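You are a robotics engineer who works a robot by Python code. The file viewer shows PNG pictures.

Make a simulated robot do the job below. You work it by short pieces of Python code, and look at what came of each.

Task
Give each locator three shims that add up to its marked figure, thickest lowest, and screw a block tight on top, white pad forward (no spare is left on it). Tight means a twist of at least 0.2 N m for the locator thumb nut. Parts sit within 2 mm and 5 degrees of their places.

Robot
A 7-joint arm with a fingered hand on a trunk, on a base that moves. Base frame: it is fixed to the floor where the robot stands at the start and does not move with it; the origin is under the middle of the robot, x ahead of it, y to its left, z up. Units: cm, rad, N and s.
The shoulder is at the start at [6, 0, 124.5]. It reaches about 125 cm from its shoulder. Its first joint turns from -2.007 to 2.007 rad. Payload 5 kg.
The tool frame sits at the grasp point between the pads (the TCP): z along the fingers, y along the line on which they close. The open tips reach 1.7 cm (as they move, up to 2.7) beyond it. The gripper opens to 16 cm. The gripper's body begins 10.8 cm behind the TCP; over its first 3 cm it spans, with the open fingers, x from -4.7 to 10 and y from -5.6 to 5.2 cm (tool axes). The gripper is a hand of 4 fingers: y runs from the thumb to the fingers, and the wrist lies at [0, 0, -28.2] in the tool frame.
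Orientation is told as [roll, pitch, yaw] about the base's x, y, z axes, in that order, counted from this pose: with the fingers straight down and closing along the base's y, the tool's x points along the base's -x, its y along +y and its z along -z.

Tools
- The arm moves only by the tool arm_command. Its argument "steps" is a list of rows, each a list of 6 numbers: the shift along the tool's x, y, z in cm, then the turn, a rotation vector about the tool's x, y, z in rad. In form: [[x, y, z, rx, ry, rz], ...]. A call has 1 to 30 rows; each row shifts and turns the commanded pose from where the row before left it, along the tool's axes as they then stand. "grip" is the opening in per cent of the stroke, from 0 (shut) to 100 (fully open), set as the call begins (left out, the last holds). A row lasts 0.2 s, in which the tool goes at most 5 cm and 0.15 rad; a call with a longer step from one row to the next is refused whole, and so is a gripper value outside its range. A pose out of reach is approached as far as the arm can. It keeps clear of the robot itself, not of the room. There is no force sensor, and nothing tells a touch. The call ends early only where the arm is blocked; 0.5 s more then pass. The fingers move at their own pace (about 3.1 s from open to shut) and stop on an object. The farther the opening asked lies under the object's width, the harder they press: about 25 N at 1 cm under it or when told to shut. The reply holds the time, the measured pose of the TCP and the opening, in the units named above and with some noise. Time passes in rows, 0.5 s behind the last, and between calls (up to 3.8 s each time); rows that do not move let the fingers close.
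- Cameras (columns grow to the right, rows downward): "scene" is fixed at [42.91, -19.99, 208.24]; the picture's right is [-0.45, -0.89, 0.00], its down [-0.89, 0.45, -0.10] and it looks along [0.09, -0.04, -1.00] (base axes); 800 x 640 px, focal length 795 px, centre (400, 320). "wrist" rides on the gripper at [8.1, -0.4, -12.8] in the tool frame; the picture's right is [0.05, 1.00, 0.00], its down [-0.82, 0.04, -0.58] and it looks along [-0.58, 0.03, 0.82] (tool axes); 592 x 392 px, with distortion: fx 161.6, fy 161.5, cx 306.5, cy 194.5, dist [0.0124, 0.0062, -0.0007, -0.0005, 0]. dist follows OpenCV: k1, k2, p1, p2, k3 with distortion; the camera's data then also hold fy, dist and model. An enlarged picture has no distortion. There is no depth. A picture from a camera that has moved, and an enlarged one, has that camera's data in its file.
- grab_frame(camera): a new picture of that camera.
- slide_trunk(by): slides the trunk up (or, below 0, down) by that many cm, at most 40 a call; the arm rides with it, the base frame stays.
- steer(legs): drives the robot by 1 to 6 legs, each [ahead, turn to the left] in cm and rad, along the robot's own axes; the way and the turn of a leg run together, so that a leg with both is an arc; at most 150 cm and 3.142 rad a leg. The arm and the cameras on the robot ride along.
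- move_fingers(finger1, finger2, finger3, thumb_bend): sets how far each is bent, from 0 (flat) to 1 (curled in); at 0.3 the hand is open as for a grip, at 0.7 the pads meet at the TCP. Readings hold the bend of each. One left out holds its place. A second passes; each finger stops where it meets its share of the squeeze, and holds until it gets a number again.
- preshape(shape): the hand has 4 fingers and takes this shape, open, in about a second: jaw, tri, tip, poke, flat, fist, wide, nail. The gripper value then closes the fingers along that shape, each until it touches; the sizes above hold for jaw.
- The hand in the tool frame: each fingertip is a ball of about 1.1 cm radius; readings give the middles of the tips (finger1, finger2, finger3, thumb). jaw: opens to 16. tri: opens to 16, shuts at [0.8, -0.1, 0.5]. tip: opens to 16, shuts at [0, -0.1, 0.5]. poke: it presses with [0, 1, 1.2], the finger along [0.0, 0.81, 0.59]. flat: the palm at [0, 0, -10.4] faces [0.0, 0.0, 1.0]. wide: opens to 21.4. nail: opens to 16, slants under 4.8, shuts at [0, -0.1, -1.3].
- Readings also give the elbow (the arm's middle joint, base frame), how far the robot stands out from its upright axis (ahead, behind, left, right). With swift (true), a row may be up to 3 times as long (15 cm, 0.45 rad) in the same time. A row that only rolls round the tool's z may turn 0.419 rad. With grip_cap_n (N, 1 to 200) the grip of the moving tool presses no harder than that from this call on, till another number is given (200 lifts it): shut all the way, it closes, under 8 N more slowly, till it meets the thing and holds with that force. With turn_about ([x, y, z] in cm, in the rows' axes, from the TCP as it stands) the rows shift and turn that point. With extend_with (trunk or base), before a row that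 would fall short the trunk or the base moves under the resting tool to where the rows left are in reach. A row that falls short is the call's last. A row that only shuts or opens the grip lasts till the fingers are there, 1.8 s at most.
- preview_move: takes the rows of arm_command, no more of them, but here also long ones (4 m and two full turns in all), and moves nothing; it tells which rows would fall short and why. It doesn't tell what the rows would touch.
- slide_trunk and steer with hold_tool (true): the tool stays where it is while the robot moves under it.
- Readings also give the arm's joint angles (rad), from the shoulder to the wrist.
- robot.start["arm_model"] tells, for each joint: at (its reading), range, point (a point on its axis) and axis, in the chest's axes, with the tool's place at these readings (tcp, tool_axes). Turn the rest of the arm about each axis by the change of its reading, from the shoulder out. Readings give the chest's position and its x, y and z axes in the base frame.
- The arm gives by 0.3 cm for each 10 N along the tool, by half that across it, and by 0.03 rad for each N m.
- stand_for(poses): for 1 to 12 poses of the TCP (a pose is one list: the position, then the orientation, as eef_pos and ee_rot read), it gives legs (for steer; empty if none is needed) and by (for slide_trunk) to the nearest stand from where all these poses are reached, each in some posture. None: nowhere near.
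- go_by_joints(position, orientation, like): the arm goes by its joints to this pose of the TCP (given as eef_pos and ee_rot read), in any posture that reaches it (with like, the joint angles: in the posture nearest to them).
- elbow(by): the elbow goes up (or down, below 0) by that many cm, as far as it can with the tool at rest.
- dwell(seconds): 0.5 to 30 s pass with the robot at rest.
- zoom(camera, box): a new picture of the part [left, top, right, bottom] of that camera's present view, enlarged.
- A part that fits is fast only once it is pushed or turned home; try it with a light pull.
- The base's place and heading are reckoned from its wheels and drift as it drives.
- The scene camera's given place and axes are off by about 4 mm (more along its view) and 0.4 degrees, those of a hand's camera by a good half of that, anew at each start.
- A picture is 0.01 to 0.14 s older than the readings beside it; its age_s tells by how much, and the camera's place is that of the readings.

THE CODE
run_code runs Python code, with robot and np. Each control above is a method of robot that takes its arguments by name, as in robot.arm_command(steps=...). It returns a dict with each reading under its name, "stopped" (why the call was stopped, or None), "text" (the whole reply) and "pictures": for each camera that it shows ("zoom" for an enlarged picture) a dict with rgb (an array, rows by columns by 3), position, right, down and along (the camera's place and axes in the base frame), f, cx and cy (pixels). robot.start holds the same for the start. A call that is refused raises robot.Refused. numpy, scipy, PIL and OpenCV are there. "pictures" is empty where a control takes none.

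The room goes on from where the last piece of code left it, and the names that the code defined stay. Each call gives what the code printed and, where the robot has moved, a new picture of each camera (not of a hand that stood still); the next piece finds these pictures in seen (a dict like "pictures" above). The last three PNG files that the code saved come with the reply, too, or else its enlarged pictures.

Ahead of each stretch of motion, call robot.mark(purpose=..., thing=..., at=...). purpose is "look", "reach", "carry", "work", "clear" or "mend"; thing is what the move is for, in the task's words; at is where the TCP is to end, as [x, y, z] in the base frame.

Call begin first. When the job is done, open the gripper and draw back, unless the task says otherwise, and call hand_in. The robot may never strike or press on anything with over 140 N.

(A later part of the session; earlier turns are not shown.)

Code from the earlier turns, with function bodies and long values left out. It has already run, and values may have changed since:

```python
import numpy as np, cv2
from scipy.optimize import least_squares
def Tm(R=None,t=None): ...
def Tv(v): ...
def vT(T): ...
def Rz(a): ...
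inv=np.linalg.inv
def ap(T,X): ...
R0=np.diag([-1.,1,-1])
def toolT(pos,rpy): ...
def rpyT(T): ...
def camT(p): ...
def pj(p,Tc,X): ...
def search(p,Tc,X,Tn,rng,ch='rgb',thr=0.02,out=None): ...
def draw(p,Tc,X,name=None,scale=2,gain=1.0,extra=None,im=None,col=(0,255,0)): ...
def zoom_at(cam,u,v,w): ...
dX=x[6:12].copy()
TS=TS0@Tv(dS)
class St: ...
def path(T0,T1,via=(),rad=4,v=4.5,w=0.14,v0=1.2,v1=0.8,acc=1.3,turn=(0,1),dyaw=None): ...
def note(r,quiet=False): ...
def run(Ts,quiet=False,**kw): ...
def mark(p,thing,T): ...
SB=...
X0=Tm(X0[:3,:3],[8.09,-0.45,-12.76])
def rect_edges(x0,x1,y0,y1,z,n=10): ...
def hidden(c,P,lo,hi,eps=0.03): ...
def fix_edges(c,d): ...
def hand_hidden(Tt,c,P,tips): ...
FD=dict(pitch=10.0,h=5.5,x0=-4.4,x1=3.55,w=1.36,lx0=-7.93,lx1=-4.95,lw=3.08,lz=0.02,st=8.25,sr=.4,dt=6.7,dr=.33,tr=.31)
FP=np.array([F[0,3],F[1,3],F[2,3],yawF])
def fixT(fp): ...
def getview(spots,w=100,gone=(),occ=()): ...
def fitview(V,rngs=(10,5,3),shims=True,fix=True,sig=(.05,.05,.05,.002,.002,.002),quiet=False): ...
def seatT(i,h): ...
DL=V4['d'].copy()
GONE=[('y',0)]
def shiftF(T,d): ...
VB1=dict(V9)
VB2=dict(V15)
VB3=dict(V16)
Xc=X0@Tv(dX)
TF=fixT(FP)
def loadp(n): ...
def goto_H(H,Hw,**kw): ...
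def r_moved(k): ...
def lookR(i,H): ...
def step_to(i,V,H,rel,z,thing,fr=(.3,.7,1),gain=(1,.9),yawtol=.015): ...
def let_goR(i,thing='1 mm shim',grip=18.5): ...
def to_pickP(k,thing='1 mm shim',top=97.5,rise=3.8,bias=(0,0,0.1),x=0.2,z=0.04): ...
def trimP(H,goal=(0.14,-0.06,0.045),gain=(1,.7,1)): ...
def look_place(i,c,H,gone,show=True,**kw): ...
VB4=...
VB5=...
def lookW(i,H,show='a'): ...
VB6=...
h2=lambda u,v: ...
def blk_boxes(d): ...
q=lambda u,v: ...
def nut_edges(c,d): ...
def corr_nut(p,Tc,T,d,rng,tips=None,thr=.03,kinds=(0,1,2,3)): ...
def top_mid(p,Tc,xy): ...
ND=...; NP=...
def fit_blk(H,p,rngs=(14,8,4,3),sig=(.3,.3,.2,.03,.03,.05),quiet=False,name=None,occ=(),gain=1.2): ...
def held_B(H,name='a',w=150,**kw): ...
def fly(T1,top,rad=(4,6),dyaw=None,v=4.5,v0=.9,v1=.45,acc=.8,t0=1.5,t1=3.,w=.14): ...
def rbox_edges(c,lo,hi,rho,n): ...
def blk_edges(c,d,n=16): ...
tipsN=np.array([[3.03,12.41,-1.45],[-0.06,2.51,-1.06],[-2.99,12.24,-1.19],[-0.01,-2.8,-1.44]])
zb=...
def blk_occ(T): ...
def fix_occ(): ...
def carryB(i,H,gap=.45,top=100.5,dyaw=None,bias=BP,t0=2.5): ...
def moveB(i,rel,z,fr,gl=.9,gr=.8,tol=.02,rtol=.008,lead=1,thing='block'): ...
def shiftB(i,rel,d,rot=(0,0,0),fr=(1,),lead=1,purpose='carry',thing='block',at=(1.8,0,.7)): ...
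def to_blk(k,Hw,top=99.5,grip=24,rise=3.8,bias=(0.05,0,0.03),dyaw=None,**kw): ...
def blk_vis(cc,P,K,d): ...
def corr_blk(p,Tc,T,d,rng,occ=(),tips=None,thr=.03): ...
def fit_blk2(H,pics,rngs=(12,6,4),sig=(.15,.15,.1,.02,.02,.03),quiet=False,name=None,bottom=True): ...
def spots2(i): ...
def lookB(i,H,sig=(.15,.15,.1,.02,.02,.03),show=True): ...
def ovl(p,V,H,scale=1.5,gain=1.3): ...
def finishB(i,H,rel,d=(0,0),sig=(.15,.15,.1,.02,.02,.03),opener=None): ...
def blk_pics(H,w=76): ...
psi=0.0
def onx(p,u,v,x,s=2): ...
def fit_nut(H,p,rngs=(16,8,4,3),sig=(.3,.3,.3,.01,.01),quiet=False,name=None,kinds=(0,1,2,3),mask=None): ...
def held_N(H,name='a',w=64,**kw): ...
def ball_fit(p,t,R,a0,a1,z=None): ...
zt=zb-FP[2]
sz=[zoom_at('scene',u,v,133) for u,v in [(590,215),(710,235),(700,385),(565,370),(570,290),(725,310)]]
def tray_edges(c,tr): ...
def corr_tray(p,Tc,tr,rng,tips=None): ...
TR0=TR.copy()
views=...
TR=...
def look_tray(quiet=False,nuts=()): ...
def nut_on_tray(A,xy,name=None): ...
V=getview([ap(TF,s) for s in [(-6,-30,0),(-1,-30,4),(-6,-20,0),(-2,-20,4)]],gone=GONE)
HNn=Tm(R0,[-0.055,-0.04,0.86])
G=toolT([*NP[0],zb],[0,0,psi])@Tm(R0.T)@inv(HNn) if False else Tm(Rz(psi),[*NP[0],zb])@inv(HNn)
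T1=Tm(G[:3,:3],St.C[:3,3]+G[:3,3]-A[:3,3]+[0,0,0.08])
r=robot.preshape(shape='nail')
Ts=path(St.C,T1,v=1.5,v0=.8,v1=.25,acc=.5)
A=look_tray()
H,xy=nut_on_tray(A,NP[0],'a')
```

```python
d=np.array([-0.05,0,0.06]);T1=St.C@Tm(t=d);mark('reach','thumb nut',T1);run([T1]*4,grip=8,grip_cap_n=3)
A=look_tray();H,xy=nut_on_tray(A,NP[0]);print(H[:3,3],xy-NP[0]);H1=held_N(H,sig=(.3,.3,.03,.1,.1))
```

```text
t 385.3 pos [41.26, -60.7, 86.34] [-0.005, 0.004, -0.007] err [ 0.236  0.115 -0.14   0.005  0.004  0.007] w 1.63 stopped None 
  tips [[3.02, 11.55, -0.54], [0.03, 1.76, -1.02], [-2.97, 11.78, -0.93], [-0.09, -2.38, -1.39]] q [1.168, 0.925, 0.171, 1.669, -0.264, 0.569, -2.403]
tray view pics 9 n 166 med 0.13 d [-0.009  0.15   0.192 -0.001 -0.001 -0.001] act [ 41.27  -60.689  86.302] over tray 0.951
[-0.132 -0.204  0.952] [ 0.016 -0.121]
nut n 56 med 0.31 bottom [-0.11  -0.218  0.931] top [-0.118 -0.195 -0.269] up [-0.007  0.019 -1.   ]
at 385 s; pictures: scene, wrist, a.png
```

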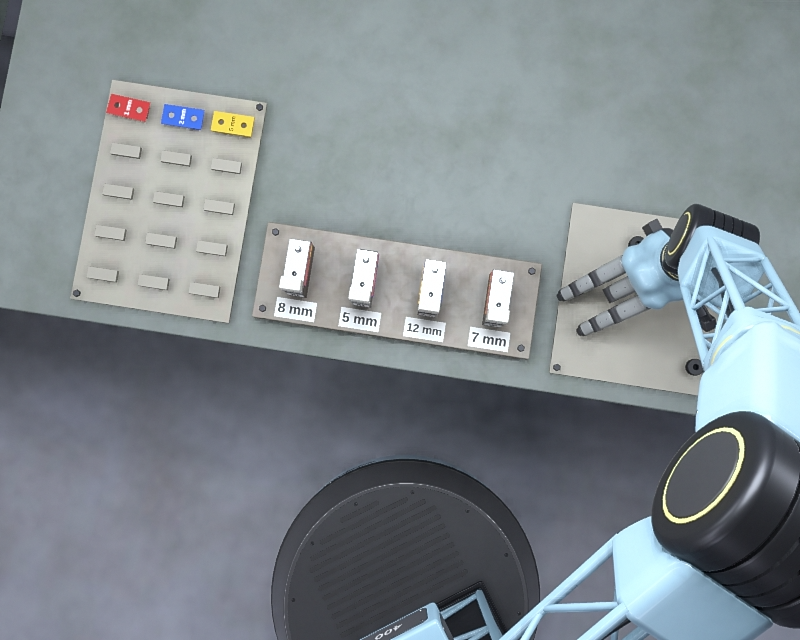

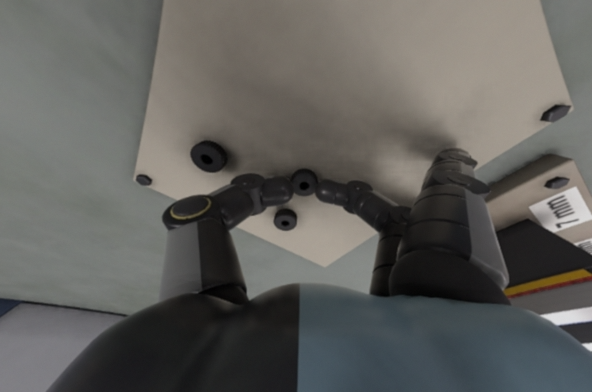

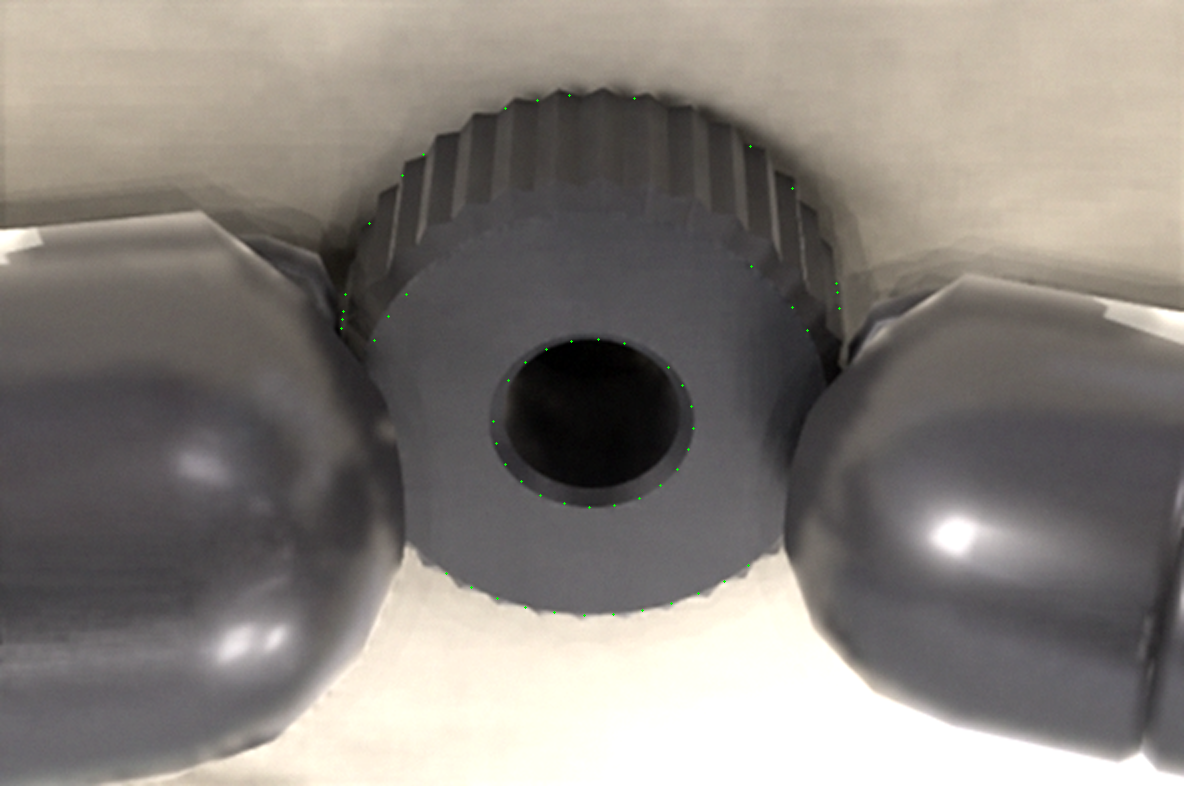

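```python
C=St.C.copy();Ts=[Tm(t=[0,0,d])@C for d in (.25,.5)];mark('carry','thumb nut',Ts[-1]);run(Ts)
p0=St.pn;A=look_tray();H2=held_N(H1,sig=(.3,.3,.1,.1,.1));print('over tray',(A@H2)[2,3]-zb)
```

```text
t 386.1 pos [41.43, -60.81, 86.68] [-0.004, 0.004, -0.006] err [0.066 0.005 0.02  0.004 0.004 0.006] w 1.61 stopped None 
  tips [[3.02, 11.55, -0.54], [0.03, 1.76, -1.02], [-2.97, 11.78, -0.93], [-0.09, -2.38, -1.39]] q [1.166, 0.92, 0.173, 1.669, -0.264, 0.574, -2.402]
tray view pics 9 n 165 med 0.12 d [0.162 0.036 0.187 0.001 0.001 0.   ] act [ 41.413 -60.676  86.615] over tray 1.264
nut n 68 med 0.28 bottom [-0.02  -0.228  0.825] top [-0.038 -0.202 -0.374] up [-0.015  0.022 -1.   ]
over tray 0.4393267575391633
at 386 s; pictures: scene, wrist, a.png
```

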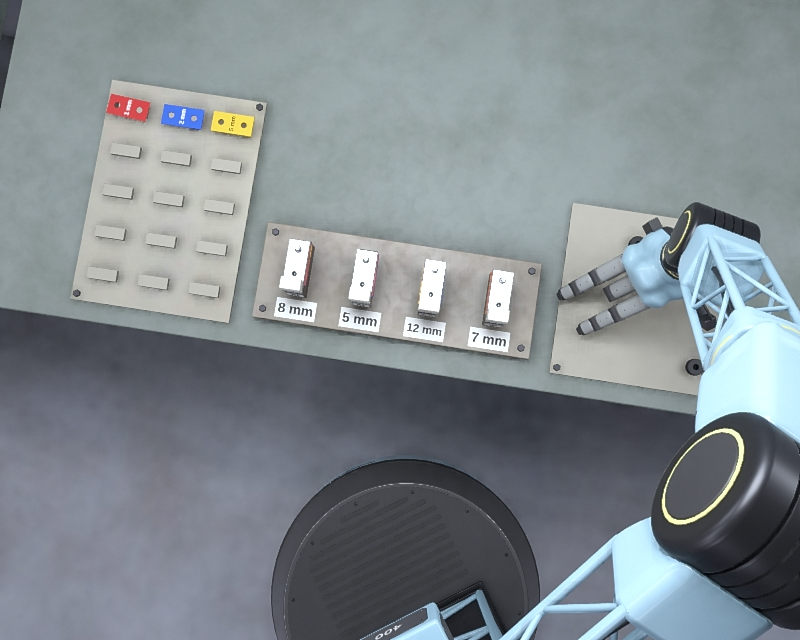

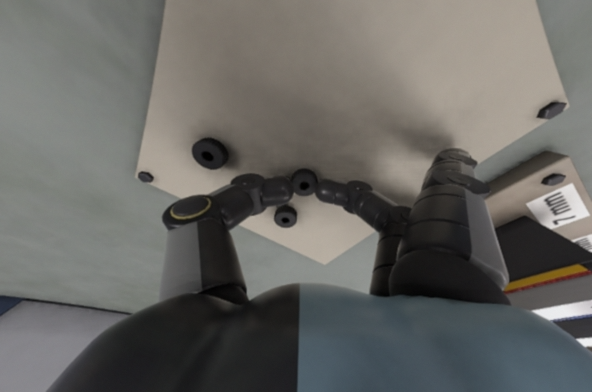

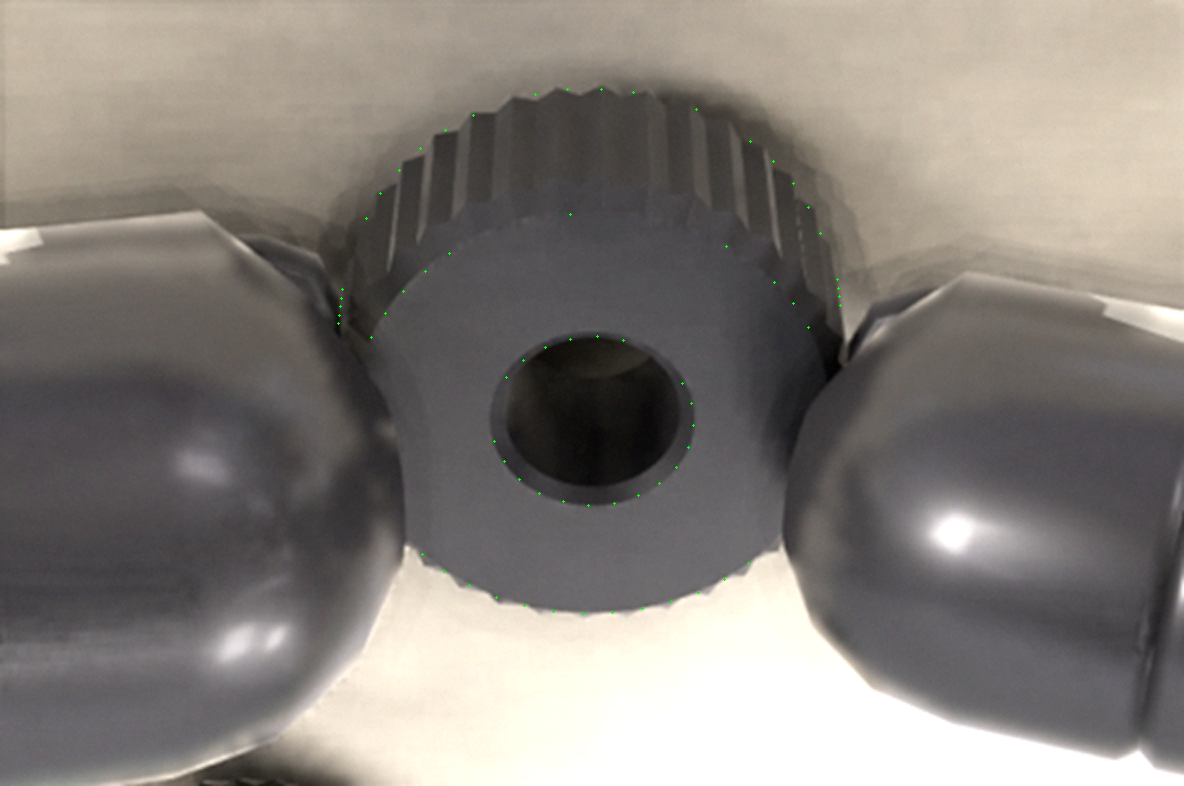

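```python
def studT(i,z,az=None): return seatT(i,z)@Tm(t=[1.8,0,0])
def lookF(i,extra_occ=(),quiet=False):
    V=getview(spots2(i)+[ap(TF,(-4,-10*i,4))],gone=GONE);V['d']=DL.copy();V['occ']=fix_occ()+[(V['T']@Tv(V['d'])@T,lo,hi) for T,lo,hi in extra_occ]+[(studT(j,NUTZ[j]),(-1.3,-1.3,0),(1.3,1.3,1.2)) for j in NUTZ]
    fitview(V,sig=(.2,.2,.2,.003,.003,.003),rngs=(20,12,7,4,3),quiet=quiet);return V
NUTZ={}
def lookN(i,H,sig=(.1,.1,.004,.02,.02)):
    V=lookF(i,[(H,(-1.3,-1.3,0),(1.3,1.3,1.2))]);H2=held_N(H,name=None,rngs=(12,6,4,3),sig=sig,quiet=True);rel=inv(studT(i,0))@V['A']@H2
    print('nut bottom',rel[:3,3].round(3),'up',rel[:3,2].round(3),'A_z',round(V['A'][2,3]-FP[2],3),'slip',vT(inv(H)@H2))
    p=St.pn;im=draw(p,Xc,ap(H2,nut_edges(ap(inv(H2),Xc[:3,3]),ND)[0]),None,2,1.8)
    draw(p,V['Tc'],ap(fixT(FP),fix_edges(ap(inv(fixT(FP)),V['Tc'][:3,3]),FD)[0]),'a',2,im=im,col=(255,0,255))
    return V,H2,rel
H=Tm(H[:3,:3],[-0.127,-0.21,0.945]);i=3
G=studT(i,FD['st']+.4)@Tm(Rz(np.radians(-10)))@inv(H);T1=Tm(G[:3,:3],G[:3,3]-np.array([0.0,0.08,0.0]))
Ts=fly(T1,98.3,rad=(7,3),v0=.8,v1=.45,acc=.6,v=3.6,t0=2.5,t1=2.5);mark('carry','thumb nut',T1);print(len(Ts));run(Ts)
V,H2,rel=lookN(i,H)
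```

```text
14
t 389.5 pos [50.19, -40.11, 96.16] [-0.005, 0.004, -0.791] err [ 0.042 -0.095 -0.149  0.001  0.001 -0.003] w 1.68 stopped None 
  tips [[3.02, 11.55, -0.54], [0.01, 1.84, -1.21], [-2.96, 11.76, -0.78], [0.01, -2.3, -1.31]] q [0.728, 0.634, -0.007, 1.986, -0.002, 0.525, -1.513]
view n 293 med 0.25 d [0.101 0.036 0.057 0.001 0.    0.003] act [ 50.244 -39.981  96.082] [-0.006  0.004 -0.792]
nut bottom [-0.021 -0.016  8.762] up [-0.014 -0.02   1.   ] A_z 9.706 slip [ 0.02   0.004  0.001  0.024 -0.011 -0.   ]
at 389 s; pictures: scene, wrist, a.png
```

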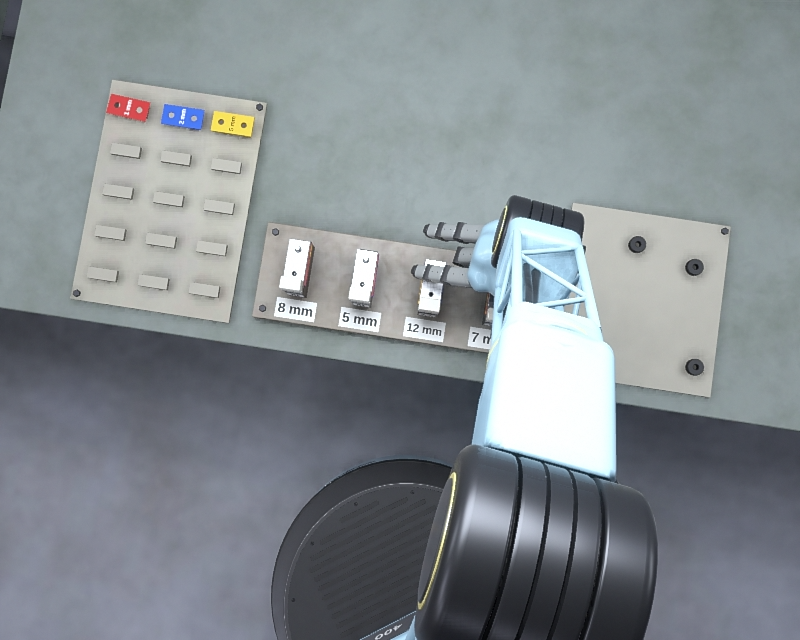

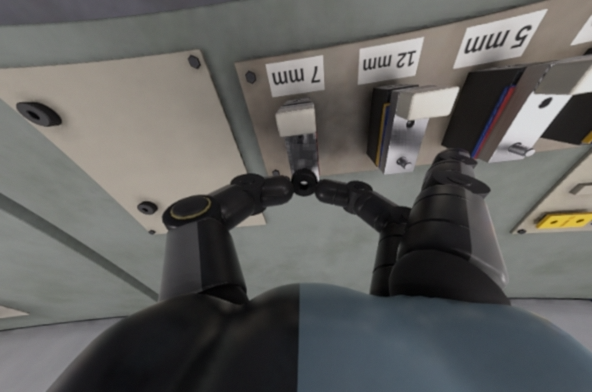

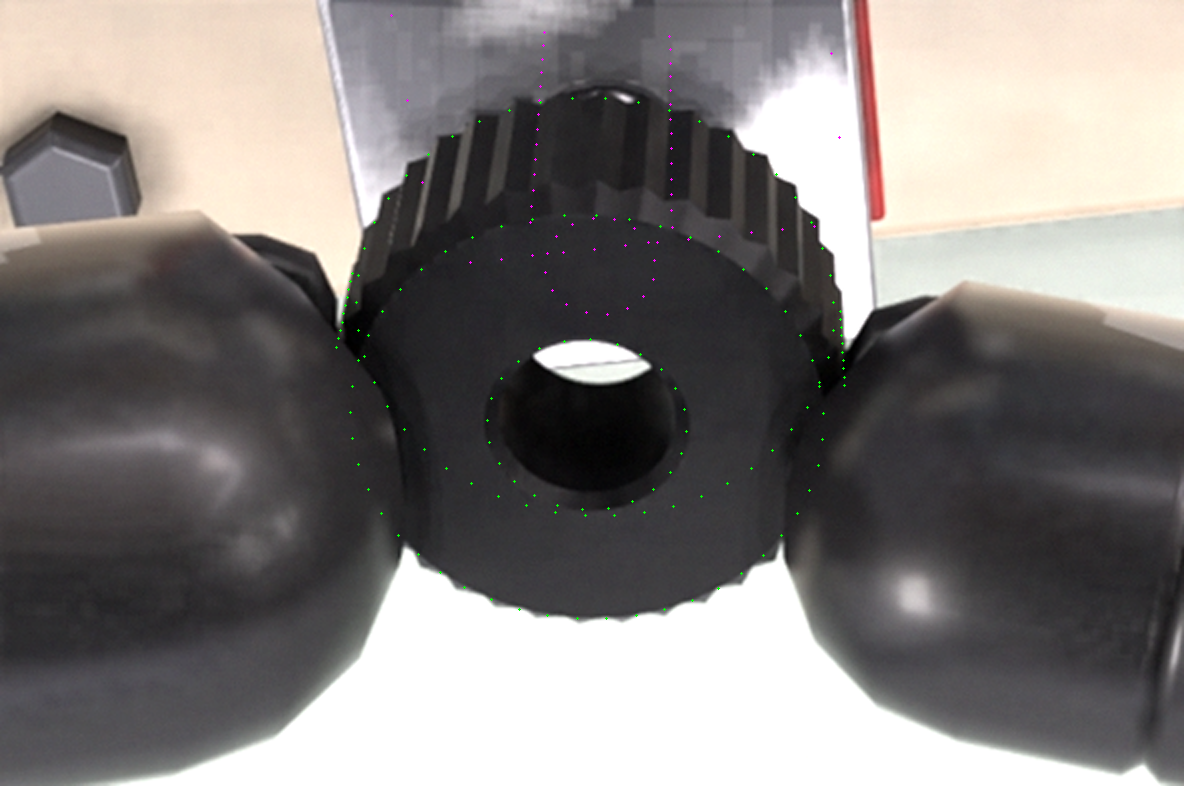

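```python
C=St.C.copy();Ts=[shiftF(C,[0.01,0.01,-d]) for d in (.35,.6)];mark('carry','thumb nut',Ts[-1]);run(Ts,quiet=True)
V,H2,rel=lookN(i,H);print('cmd z',St.C[2,3]-FP[2])
```

```text
view n 292 med 0.28 d [ 0.037  0.057  0.091 -0.     0.    -0.   ] act [ 50.233 -39.986  95.529] [-0.006  0.004 -0.792]
nut bottom [-0.025 -0.024  8.209] up [-0.016 -0.023  1.   ] A_z 9.153 slip [ 0.021  0.006  0.001  0.027 -0.012  0.   ]
cmd z 9.034992742587576
at 390 s; pictures: scene, wrist, a.png
```

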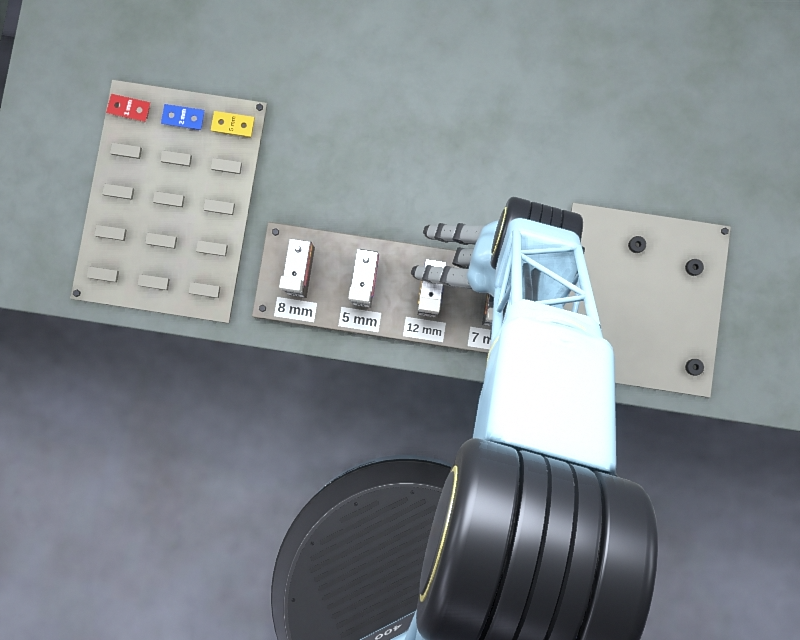

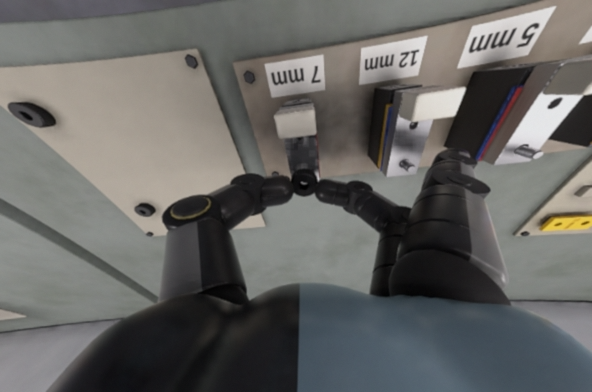

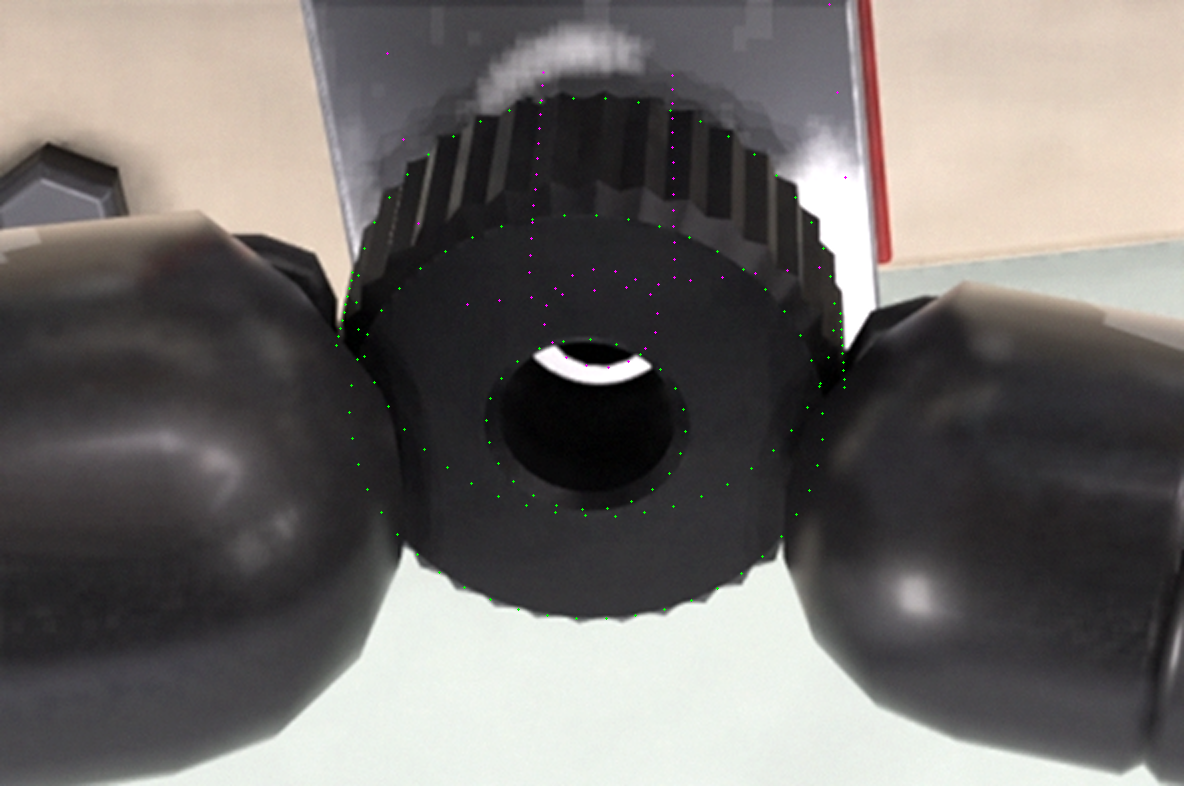

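```python
C=St.C.copy();Ts=[shiftF(C,[0.01,0.01,-d]) for d in (.13,.25)];mark('carry','thumb nut',Ts[-1]);run(Ts,quiet=True)
V,H2,rel=lookN(i,H);print('cmd z',St.C[2,3]-FP[2],St.tips)
```

```text
view n 278 med 0.26 d [ 0.07   0.097  0.163  0.001 -0.     0.002] act [ 50.245 -40.012  95.201] [-0.006  0.004 -0.791]
nut bottom [-0.001 -0.045  7.882] up [-0.015 -0.022  1.   ] A_z 8.825 slip [ 0.022 -0.001  0.001  0.025 -0.012 -0.   ]
cmd z 8.784992742587576 [[ 3.02 11.55 -0.54]
 [ 0.01  1.84 -1.21]
 [-2.96 11.76 -0.78]
 [ 0.01 -2.3  -1.31]]
at 391 s; pictures: scene, wrist, a.png
```

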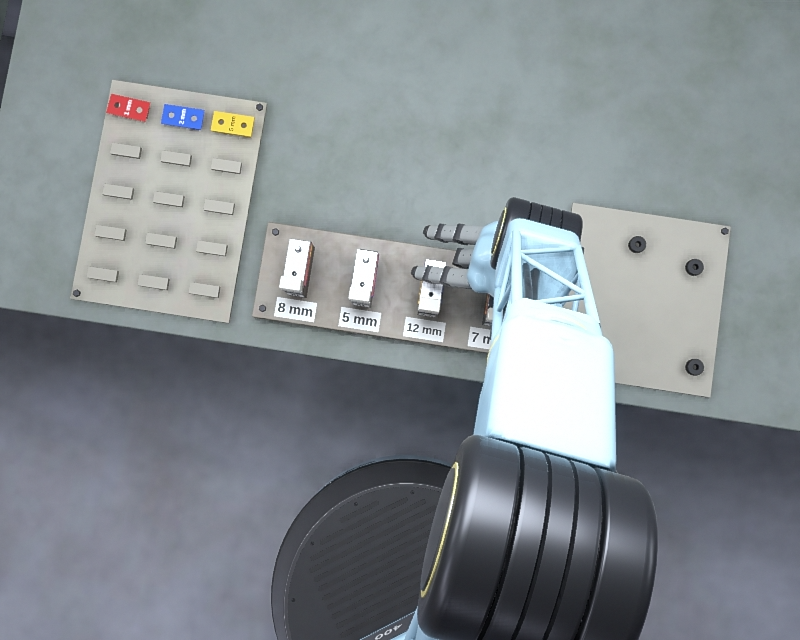

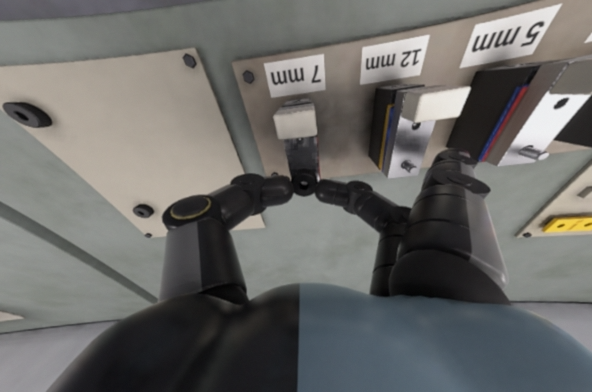

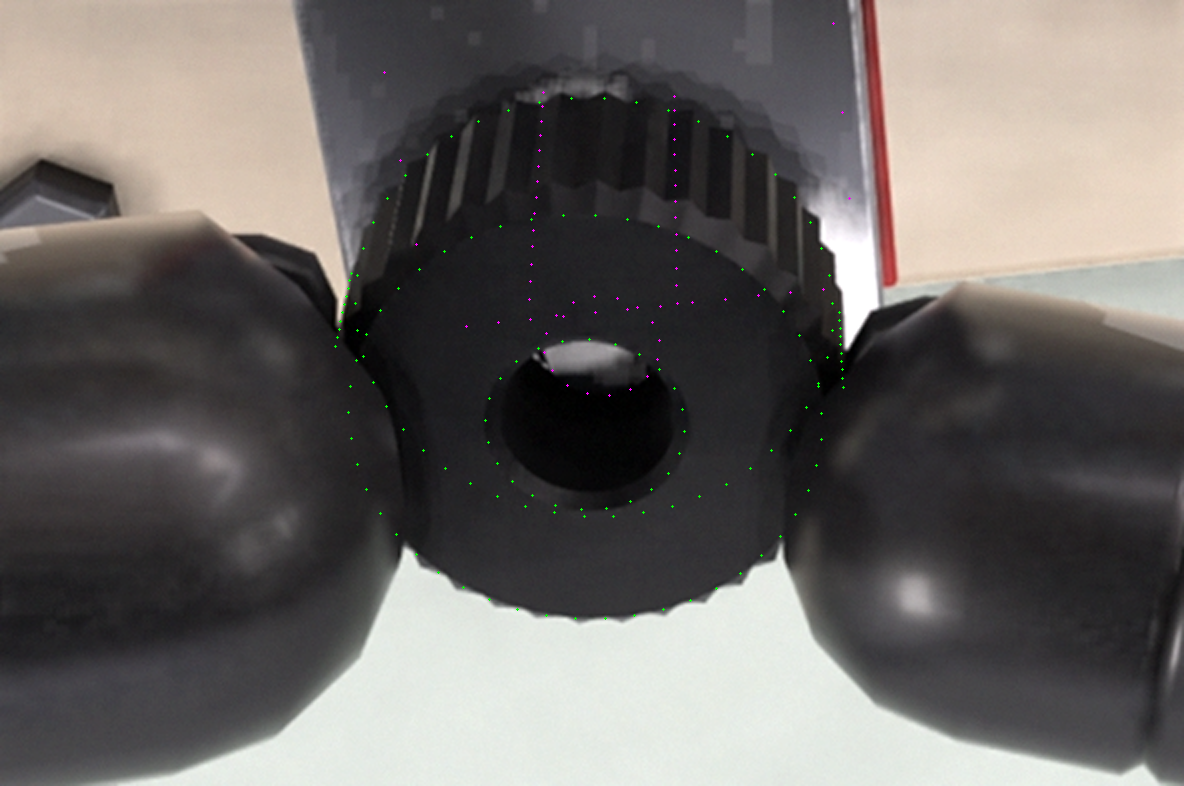

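```python
C=St.C.copy();Ts=[shiftF(C,[0.0,0.025,-d]) for d in (.13,.27)];mark('carry','thumb nut',Ts[-1]);run(Ts,quiet=True)
V,H2,rel=lookN(i,H);print('cmd z',St.C[2,3]-FP[2],St.tips)
```

```text
view n 283 med 0.26 d [ 0.199  0.072  0.075 -0.     0.    -0.   ] act [ 50.281 -39.974  94.902] [-0.005  0.003 -0.792]
nut bottom [0.01  0.012 7.582] up [-0.017 -0.02   1.   ] A_z 8.526 slip [ 0.024  0.005  0.001  0.024 -0.013 -0.   ]
cmd z 8.51499274258758 [[ 3.02 11.55 -0.54]
 [ 0.01  1.84 -1.21]
 [-2.96 11.76 -0.78]
 [ 0.01 -2.3  -1.31]]
at 392 s; pictures: scene, wrist, a.png
```

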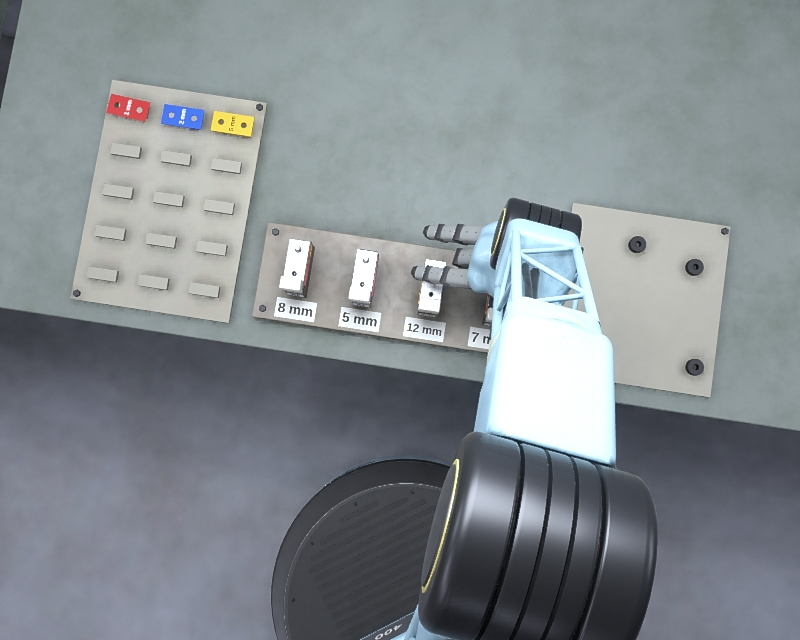

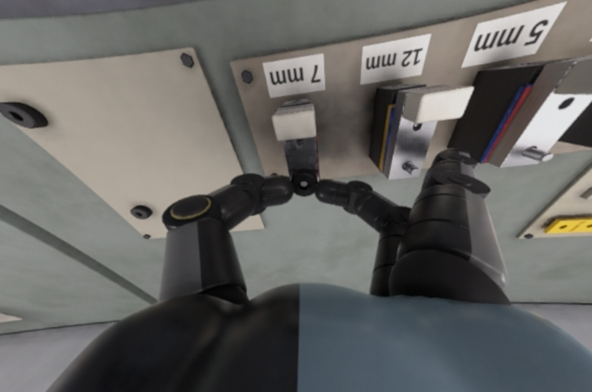

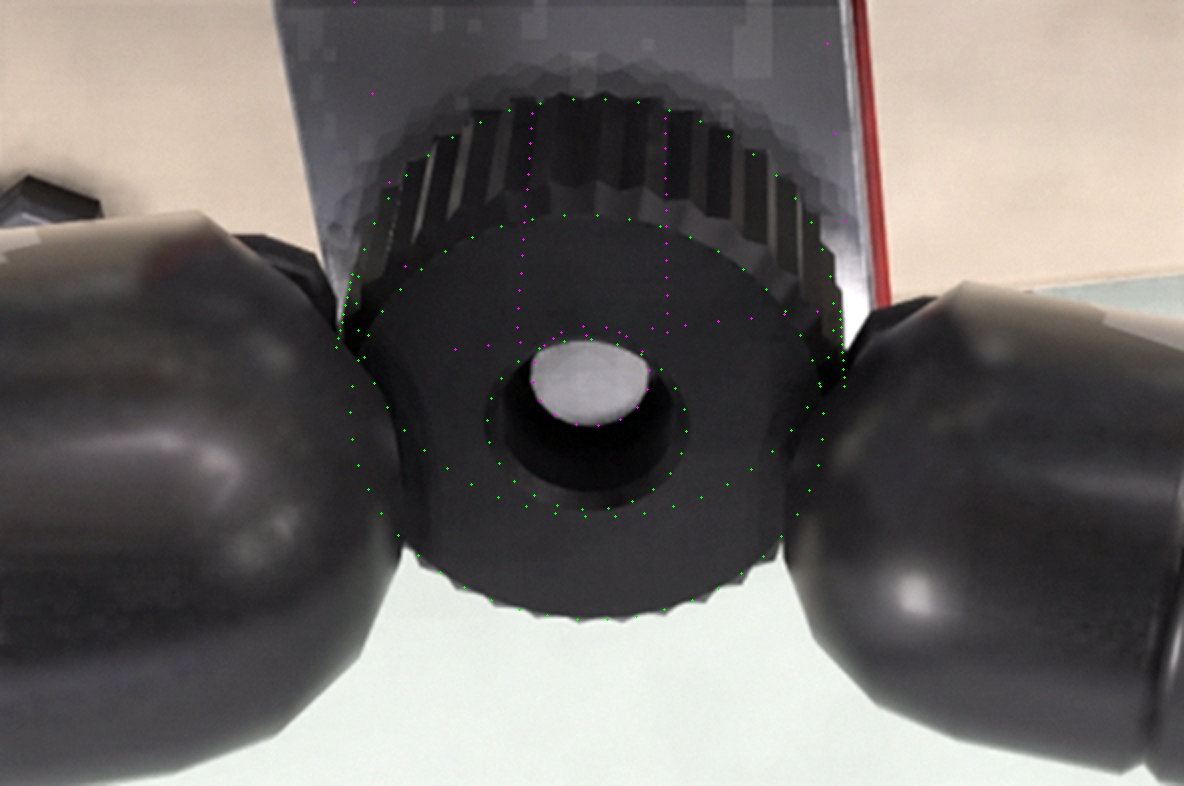

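```python
C=St.C.copy();Ts=[shiftF(C,[0.0,0.0,-d]) for d in (.15,.3)];mark('carry','thumb nut',Ts[-1]);run(Ts,quiet=True)
V,H2,rel=lookN(i,H);print('cmd z',St.C[2,3]-FP[2],St.tips)
```

```text
view n 285 med 0.25 d [ 0.128 -0.029  0.133  0.     0.001  0.001] act [ 50.291 -39.989  94.781] [-0.006  0.003 -0.792]
nut bottom [ 0.027 -0.001  7.461] up [-0.014  0.     1.   ] A_z 8.405 slip [ 0.024 -0.002  0.001  0.003 -0.013  0.   ]
cmd z 8.214992742587583 [[ 3.02 11.55 -0.54]
 [ 0.01  1.84 -1.21]
 [-2.96 11.76 -0.78]
 [ 0.02 -2.32 -1.38]]
at 392 s; pictures: scene, wrist, a.png
```

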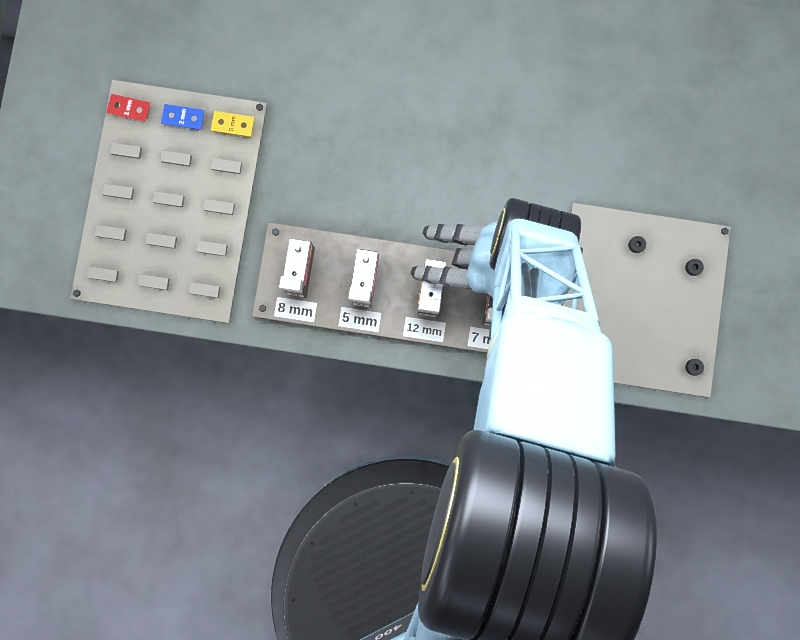

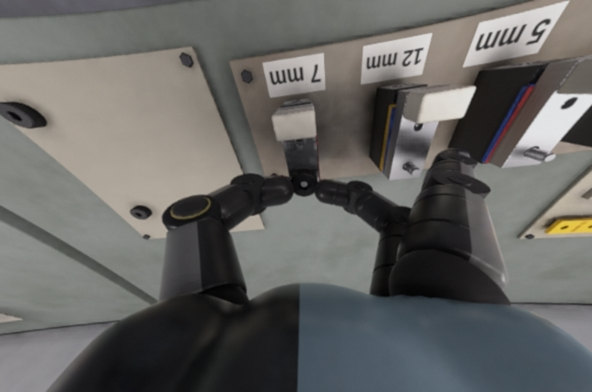

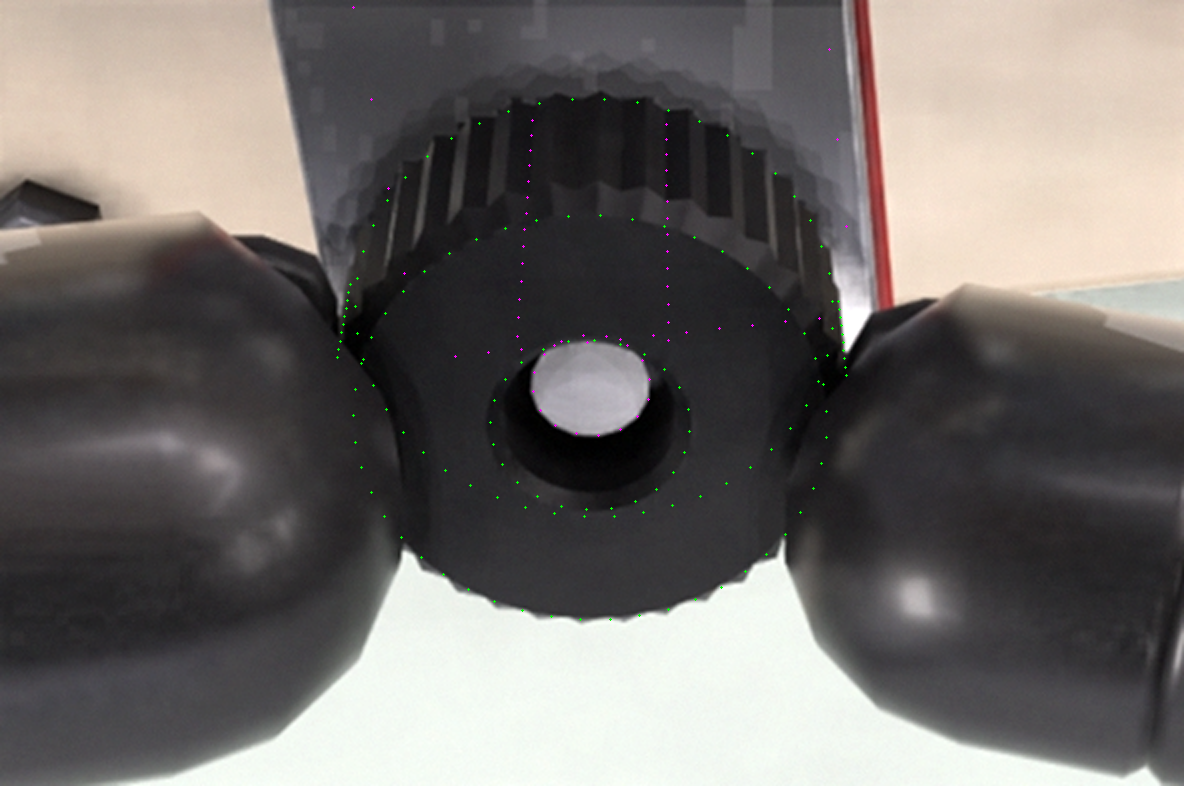

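```python
def let_goN(i):
    T1=Tm(t=[0,0,.15])@St.C;mark('clear','thumb nut',Tm(t=[0,0,3])@St.C);run([T1,T1],grip=21,grip_cap_n=12,quiet=True)
    V=lookF(i,quiet=True);Hs=inv(V['A'])@studT(i,7.47)@Tm(Rz(rpyT(V['A'])[2]-FP[3]));H2=held_N(Hs,name='c',sig=(.2,.2,.004,.05,.05),quiet=True)
    rel=inv(studT(i,0))@V['A']@H2;print('left at',rel[:3,3].round(3),rel[:3,2].round(3));NUTZ[i]=7.47
def to_nut(k,psi=-0.794,top=98.0,bias=(-0.03,0.09,0.03),z=0.95):
    G=Tm(Rz(psi),[*NP[k],zb])@inv(Tm(R0,[-0.07,-0.12,z]));T1=Tm(G[:3,:3],G[:3,3]-np.array(bias))
    Ts=fly(T1,top,rad=(1.6,7),t0=1.8,t1=3,v=4.3,v1=.3,acc=.7);mark('reach','thumb nut',T1);print('rows',len(Ts));run(Ts,quiet=True)
    A=look_tray();H,xy=nut_on_tray(A,NP[k],'a');print('nut in hand',H[:3,3].round(3),'moved',(xy-NP[k]).round(3));return H
let_goN(3)
H=to_nut(1)
```

```text
left at [ 0.017 -0.013  7.471] [-0.012  0.007  1.   ]
rows 13
tray view pics 9 n 141 med 0.11 d [ 0.109  0.086  0.103 -0.     0.     0.001] act [ 46.263 -62.659  86.306] over tray 0.955
nut in hand [-0.157 -0.078  0.954] moved [ 0.008 -0.037]
at 396 s; pictures: scene, wrist, c.png, a.png
```

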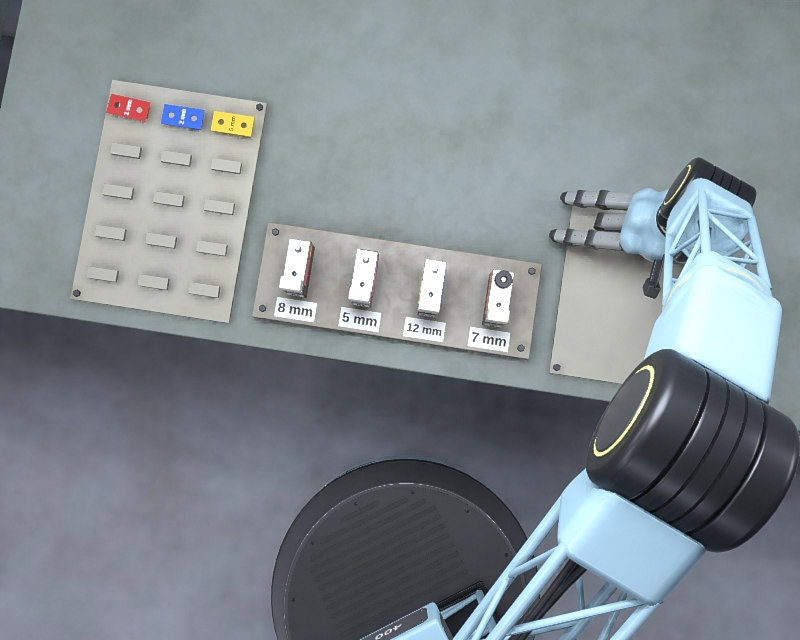

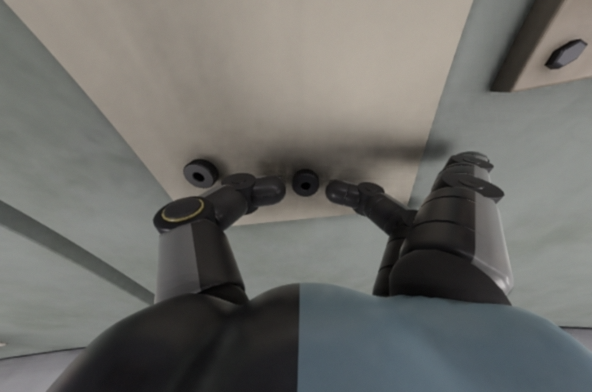

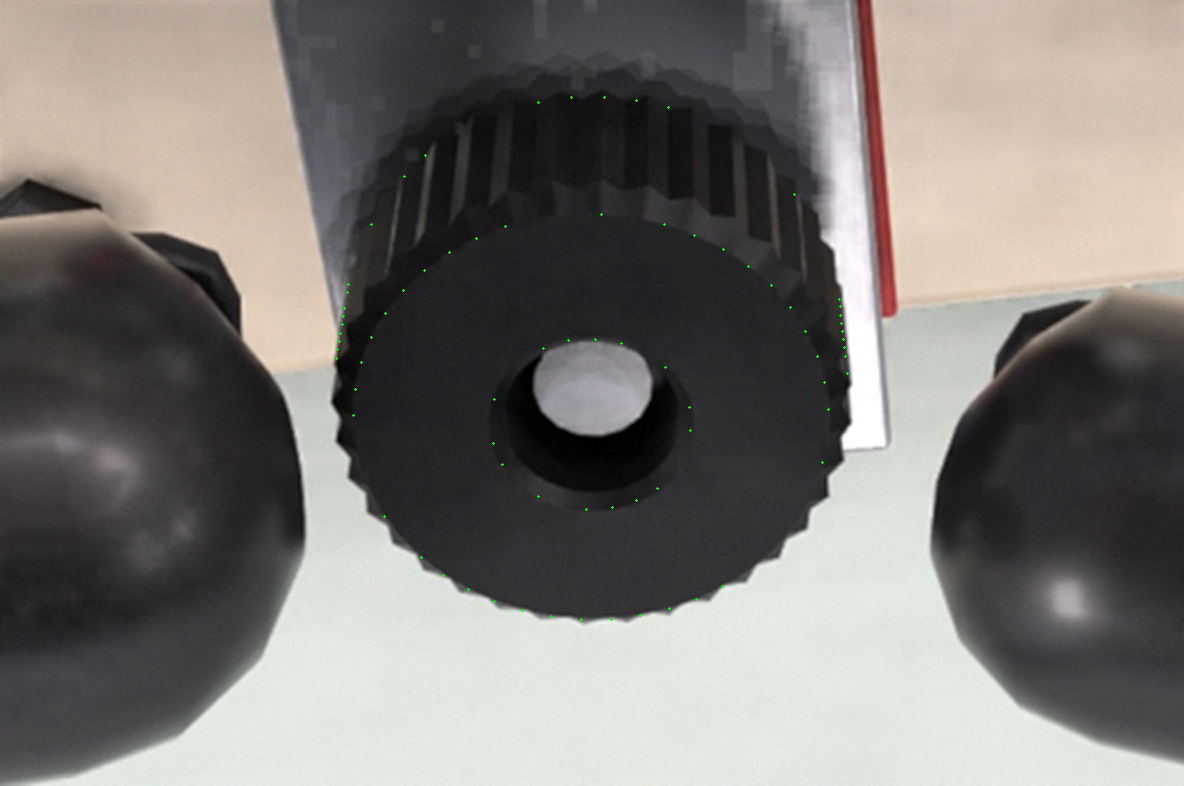

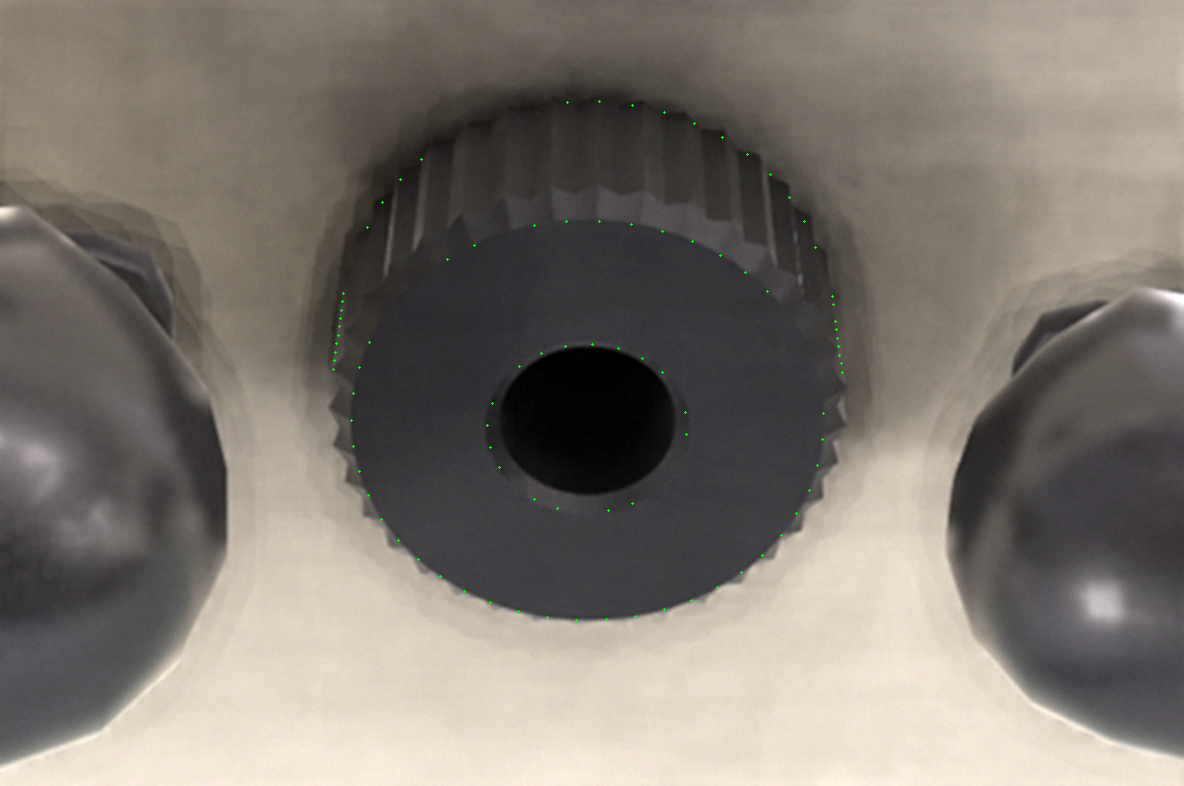

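```python
import inspect
T1=St.C@Tm(t=[-0.06,0,0.08]); mark('reach','thumb nut',T1); run([T1]*4,grip=8,grip_cap_n=3)
A=look_tray(); H,xy=nut_on_tray(A,NP[1],'a'); print(H[:3,3].round(3), (xy-NP[1]).round(3)); print(St.tips)
```

```text
t 397.7 pos [46.04, -62.81, 86.28] [0.001, 0.0, -0.799] err [ 0.247 -0.284 -0.089 -0.001 -0.     0.005] w 1.78 stopped None 
  tips [[2.94, 11.89, -1.02], [-0.08, 1.8, -1.18], [-3.06, 11.86, -1.02], [0.04, -2.38, -1.41]] q [1.005, 0.972, 0.007, 1.529, -0.01, 0.639, -1.766]
tray view pics 9 n 133 med 0.09 d [ 0.121  0.08   0.095 -0.    -0.     0.001] act [ 46.294 -62.709  86.278] over tray 0.927
[-0.089 -0.219  0.927] [-0.108 -0.136]
[[ 2.94 11.89 -1.02]
 [-0.08  1.8  -1.18]
 [-3.06 11.86 -1.02]
 [ 0.04 -2.38 -1.41]]
at 398 s; pictures: scene, wrist, a.png
```

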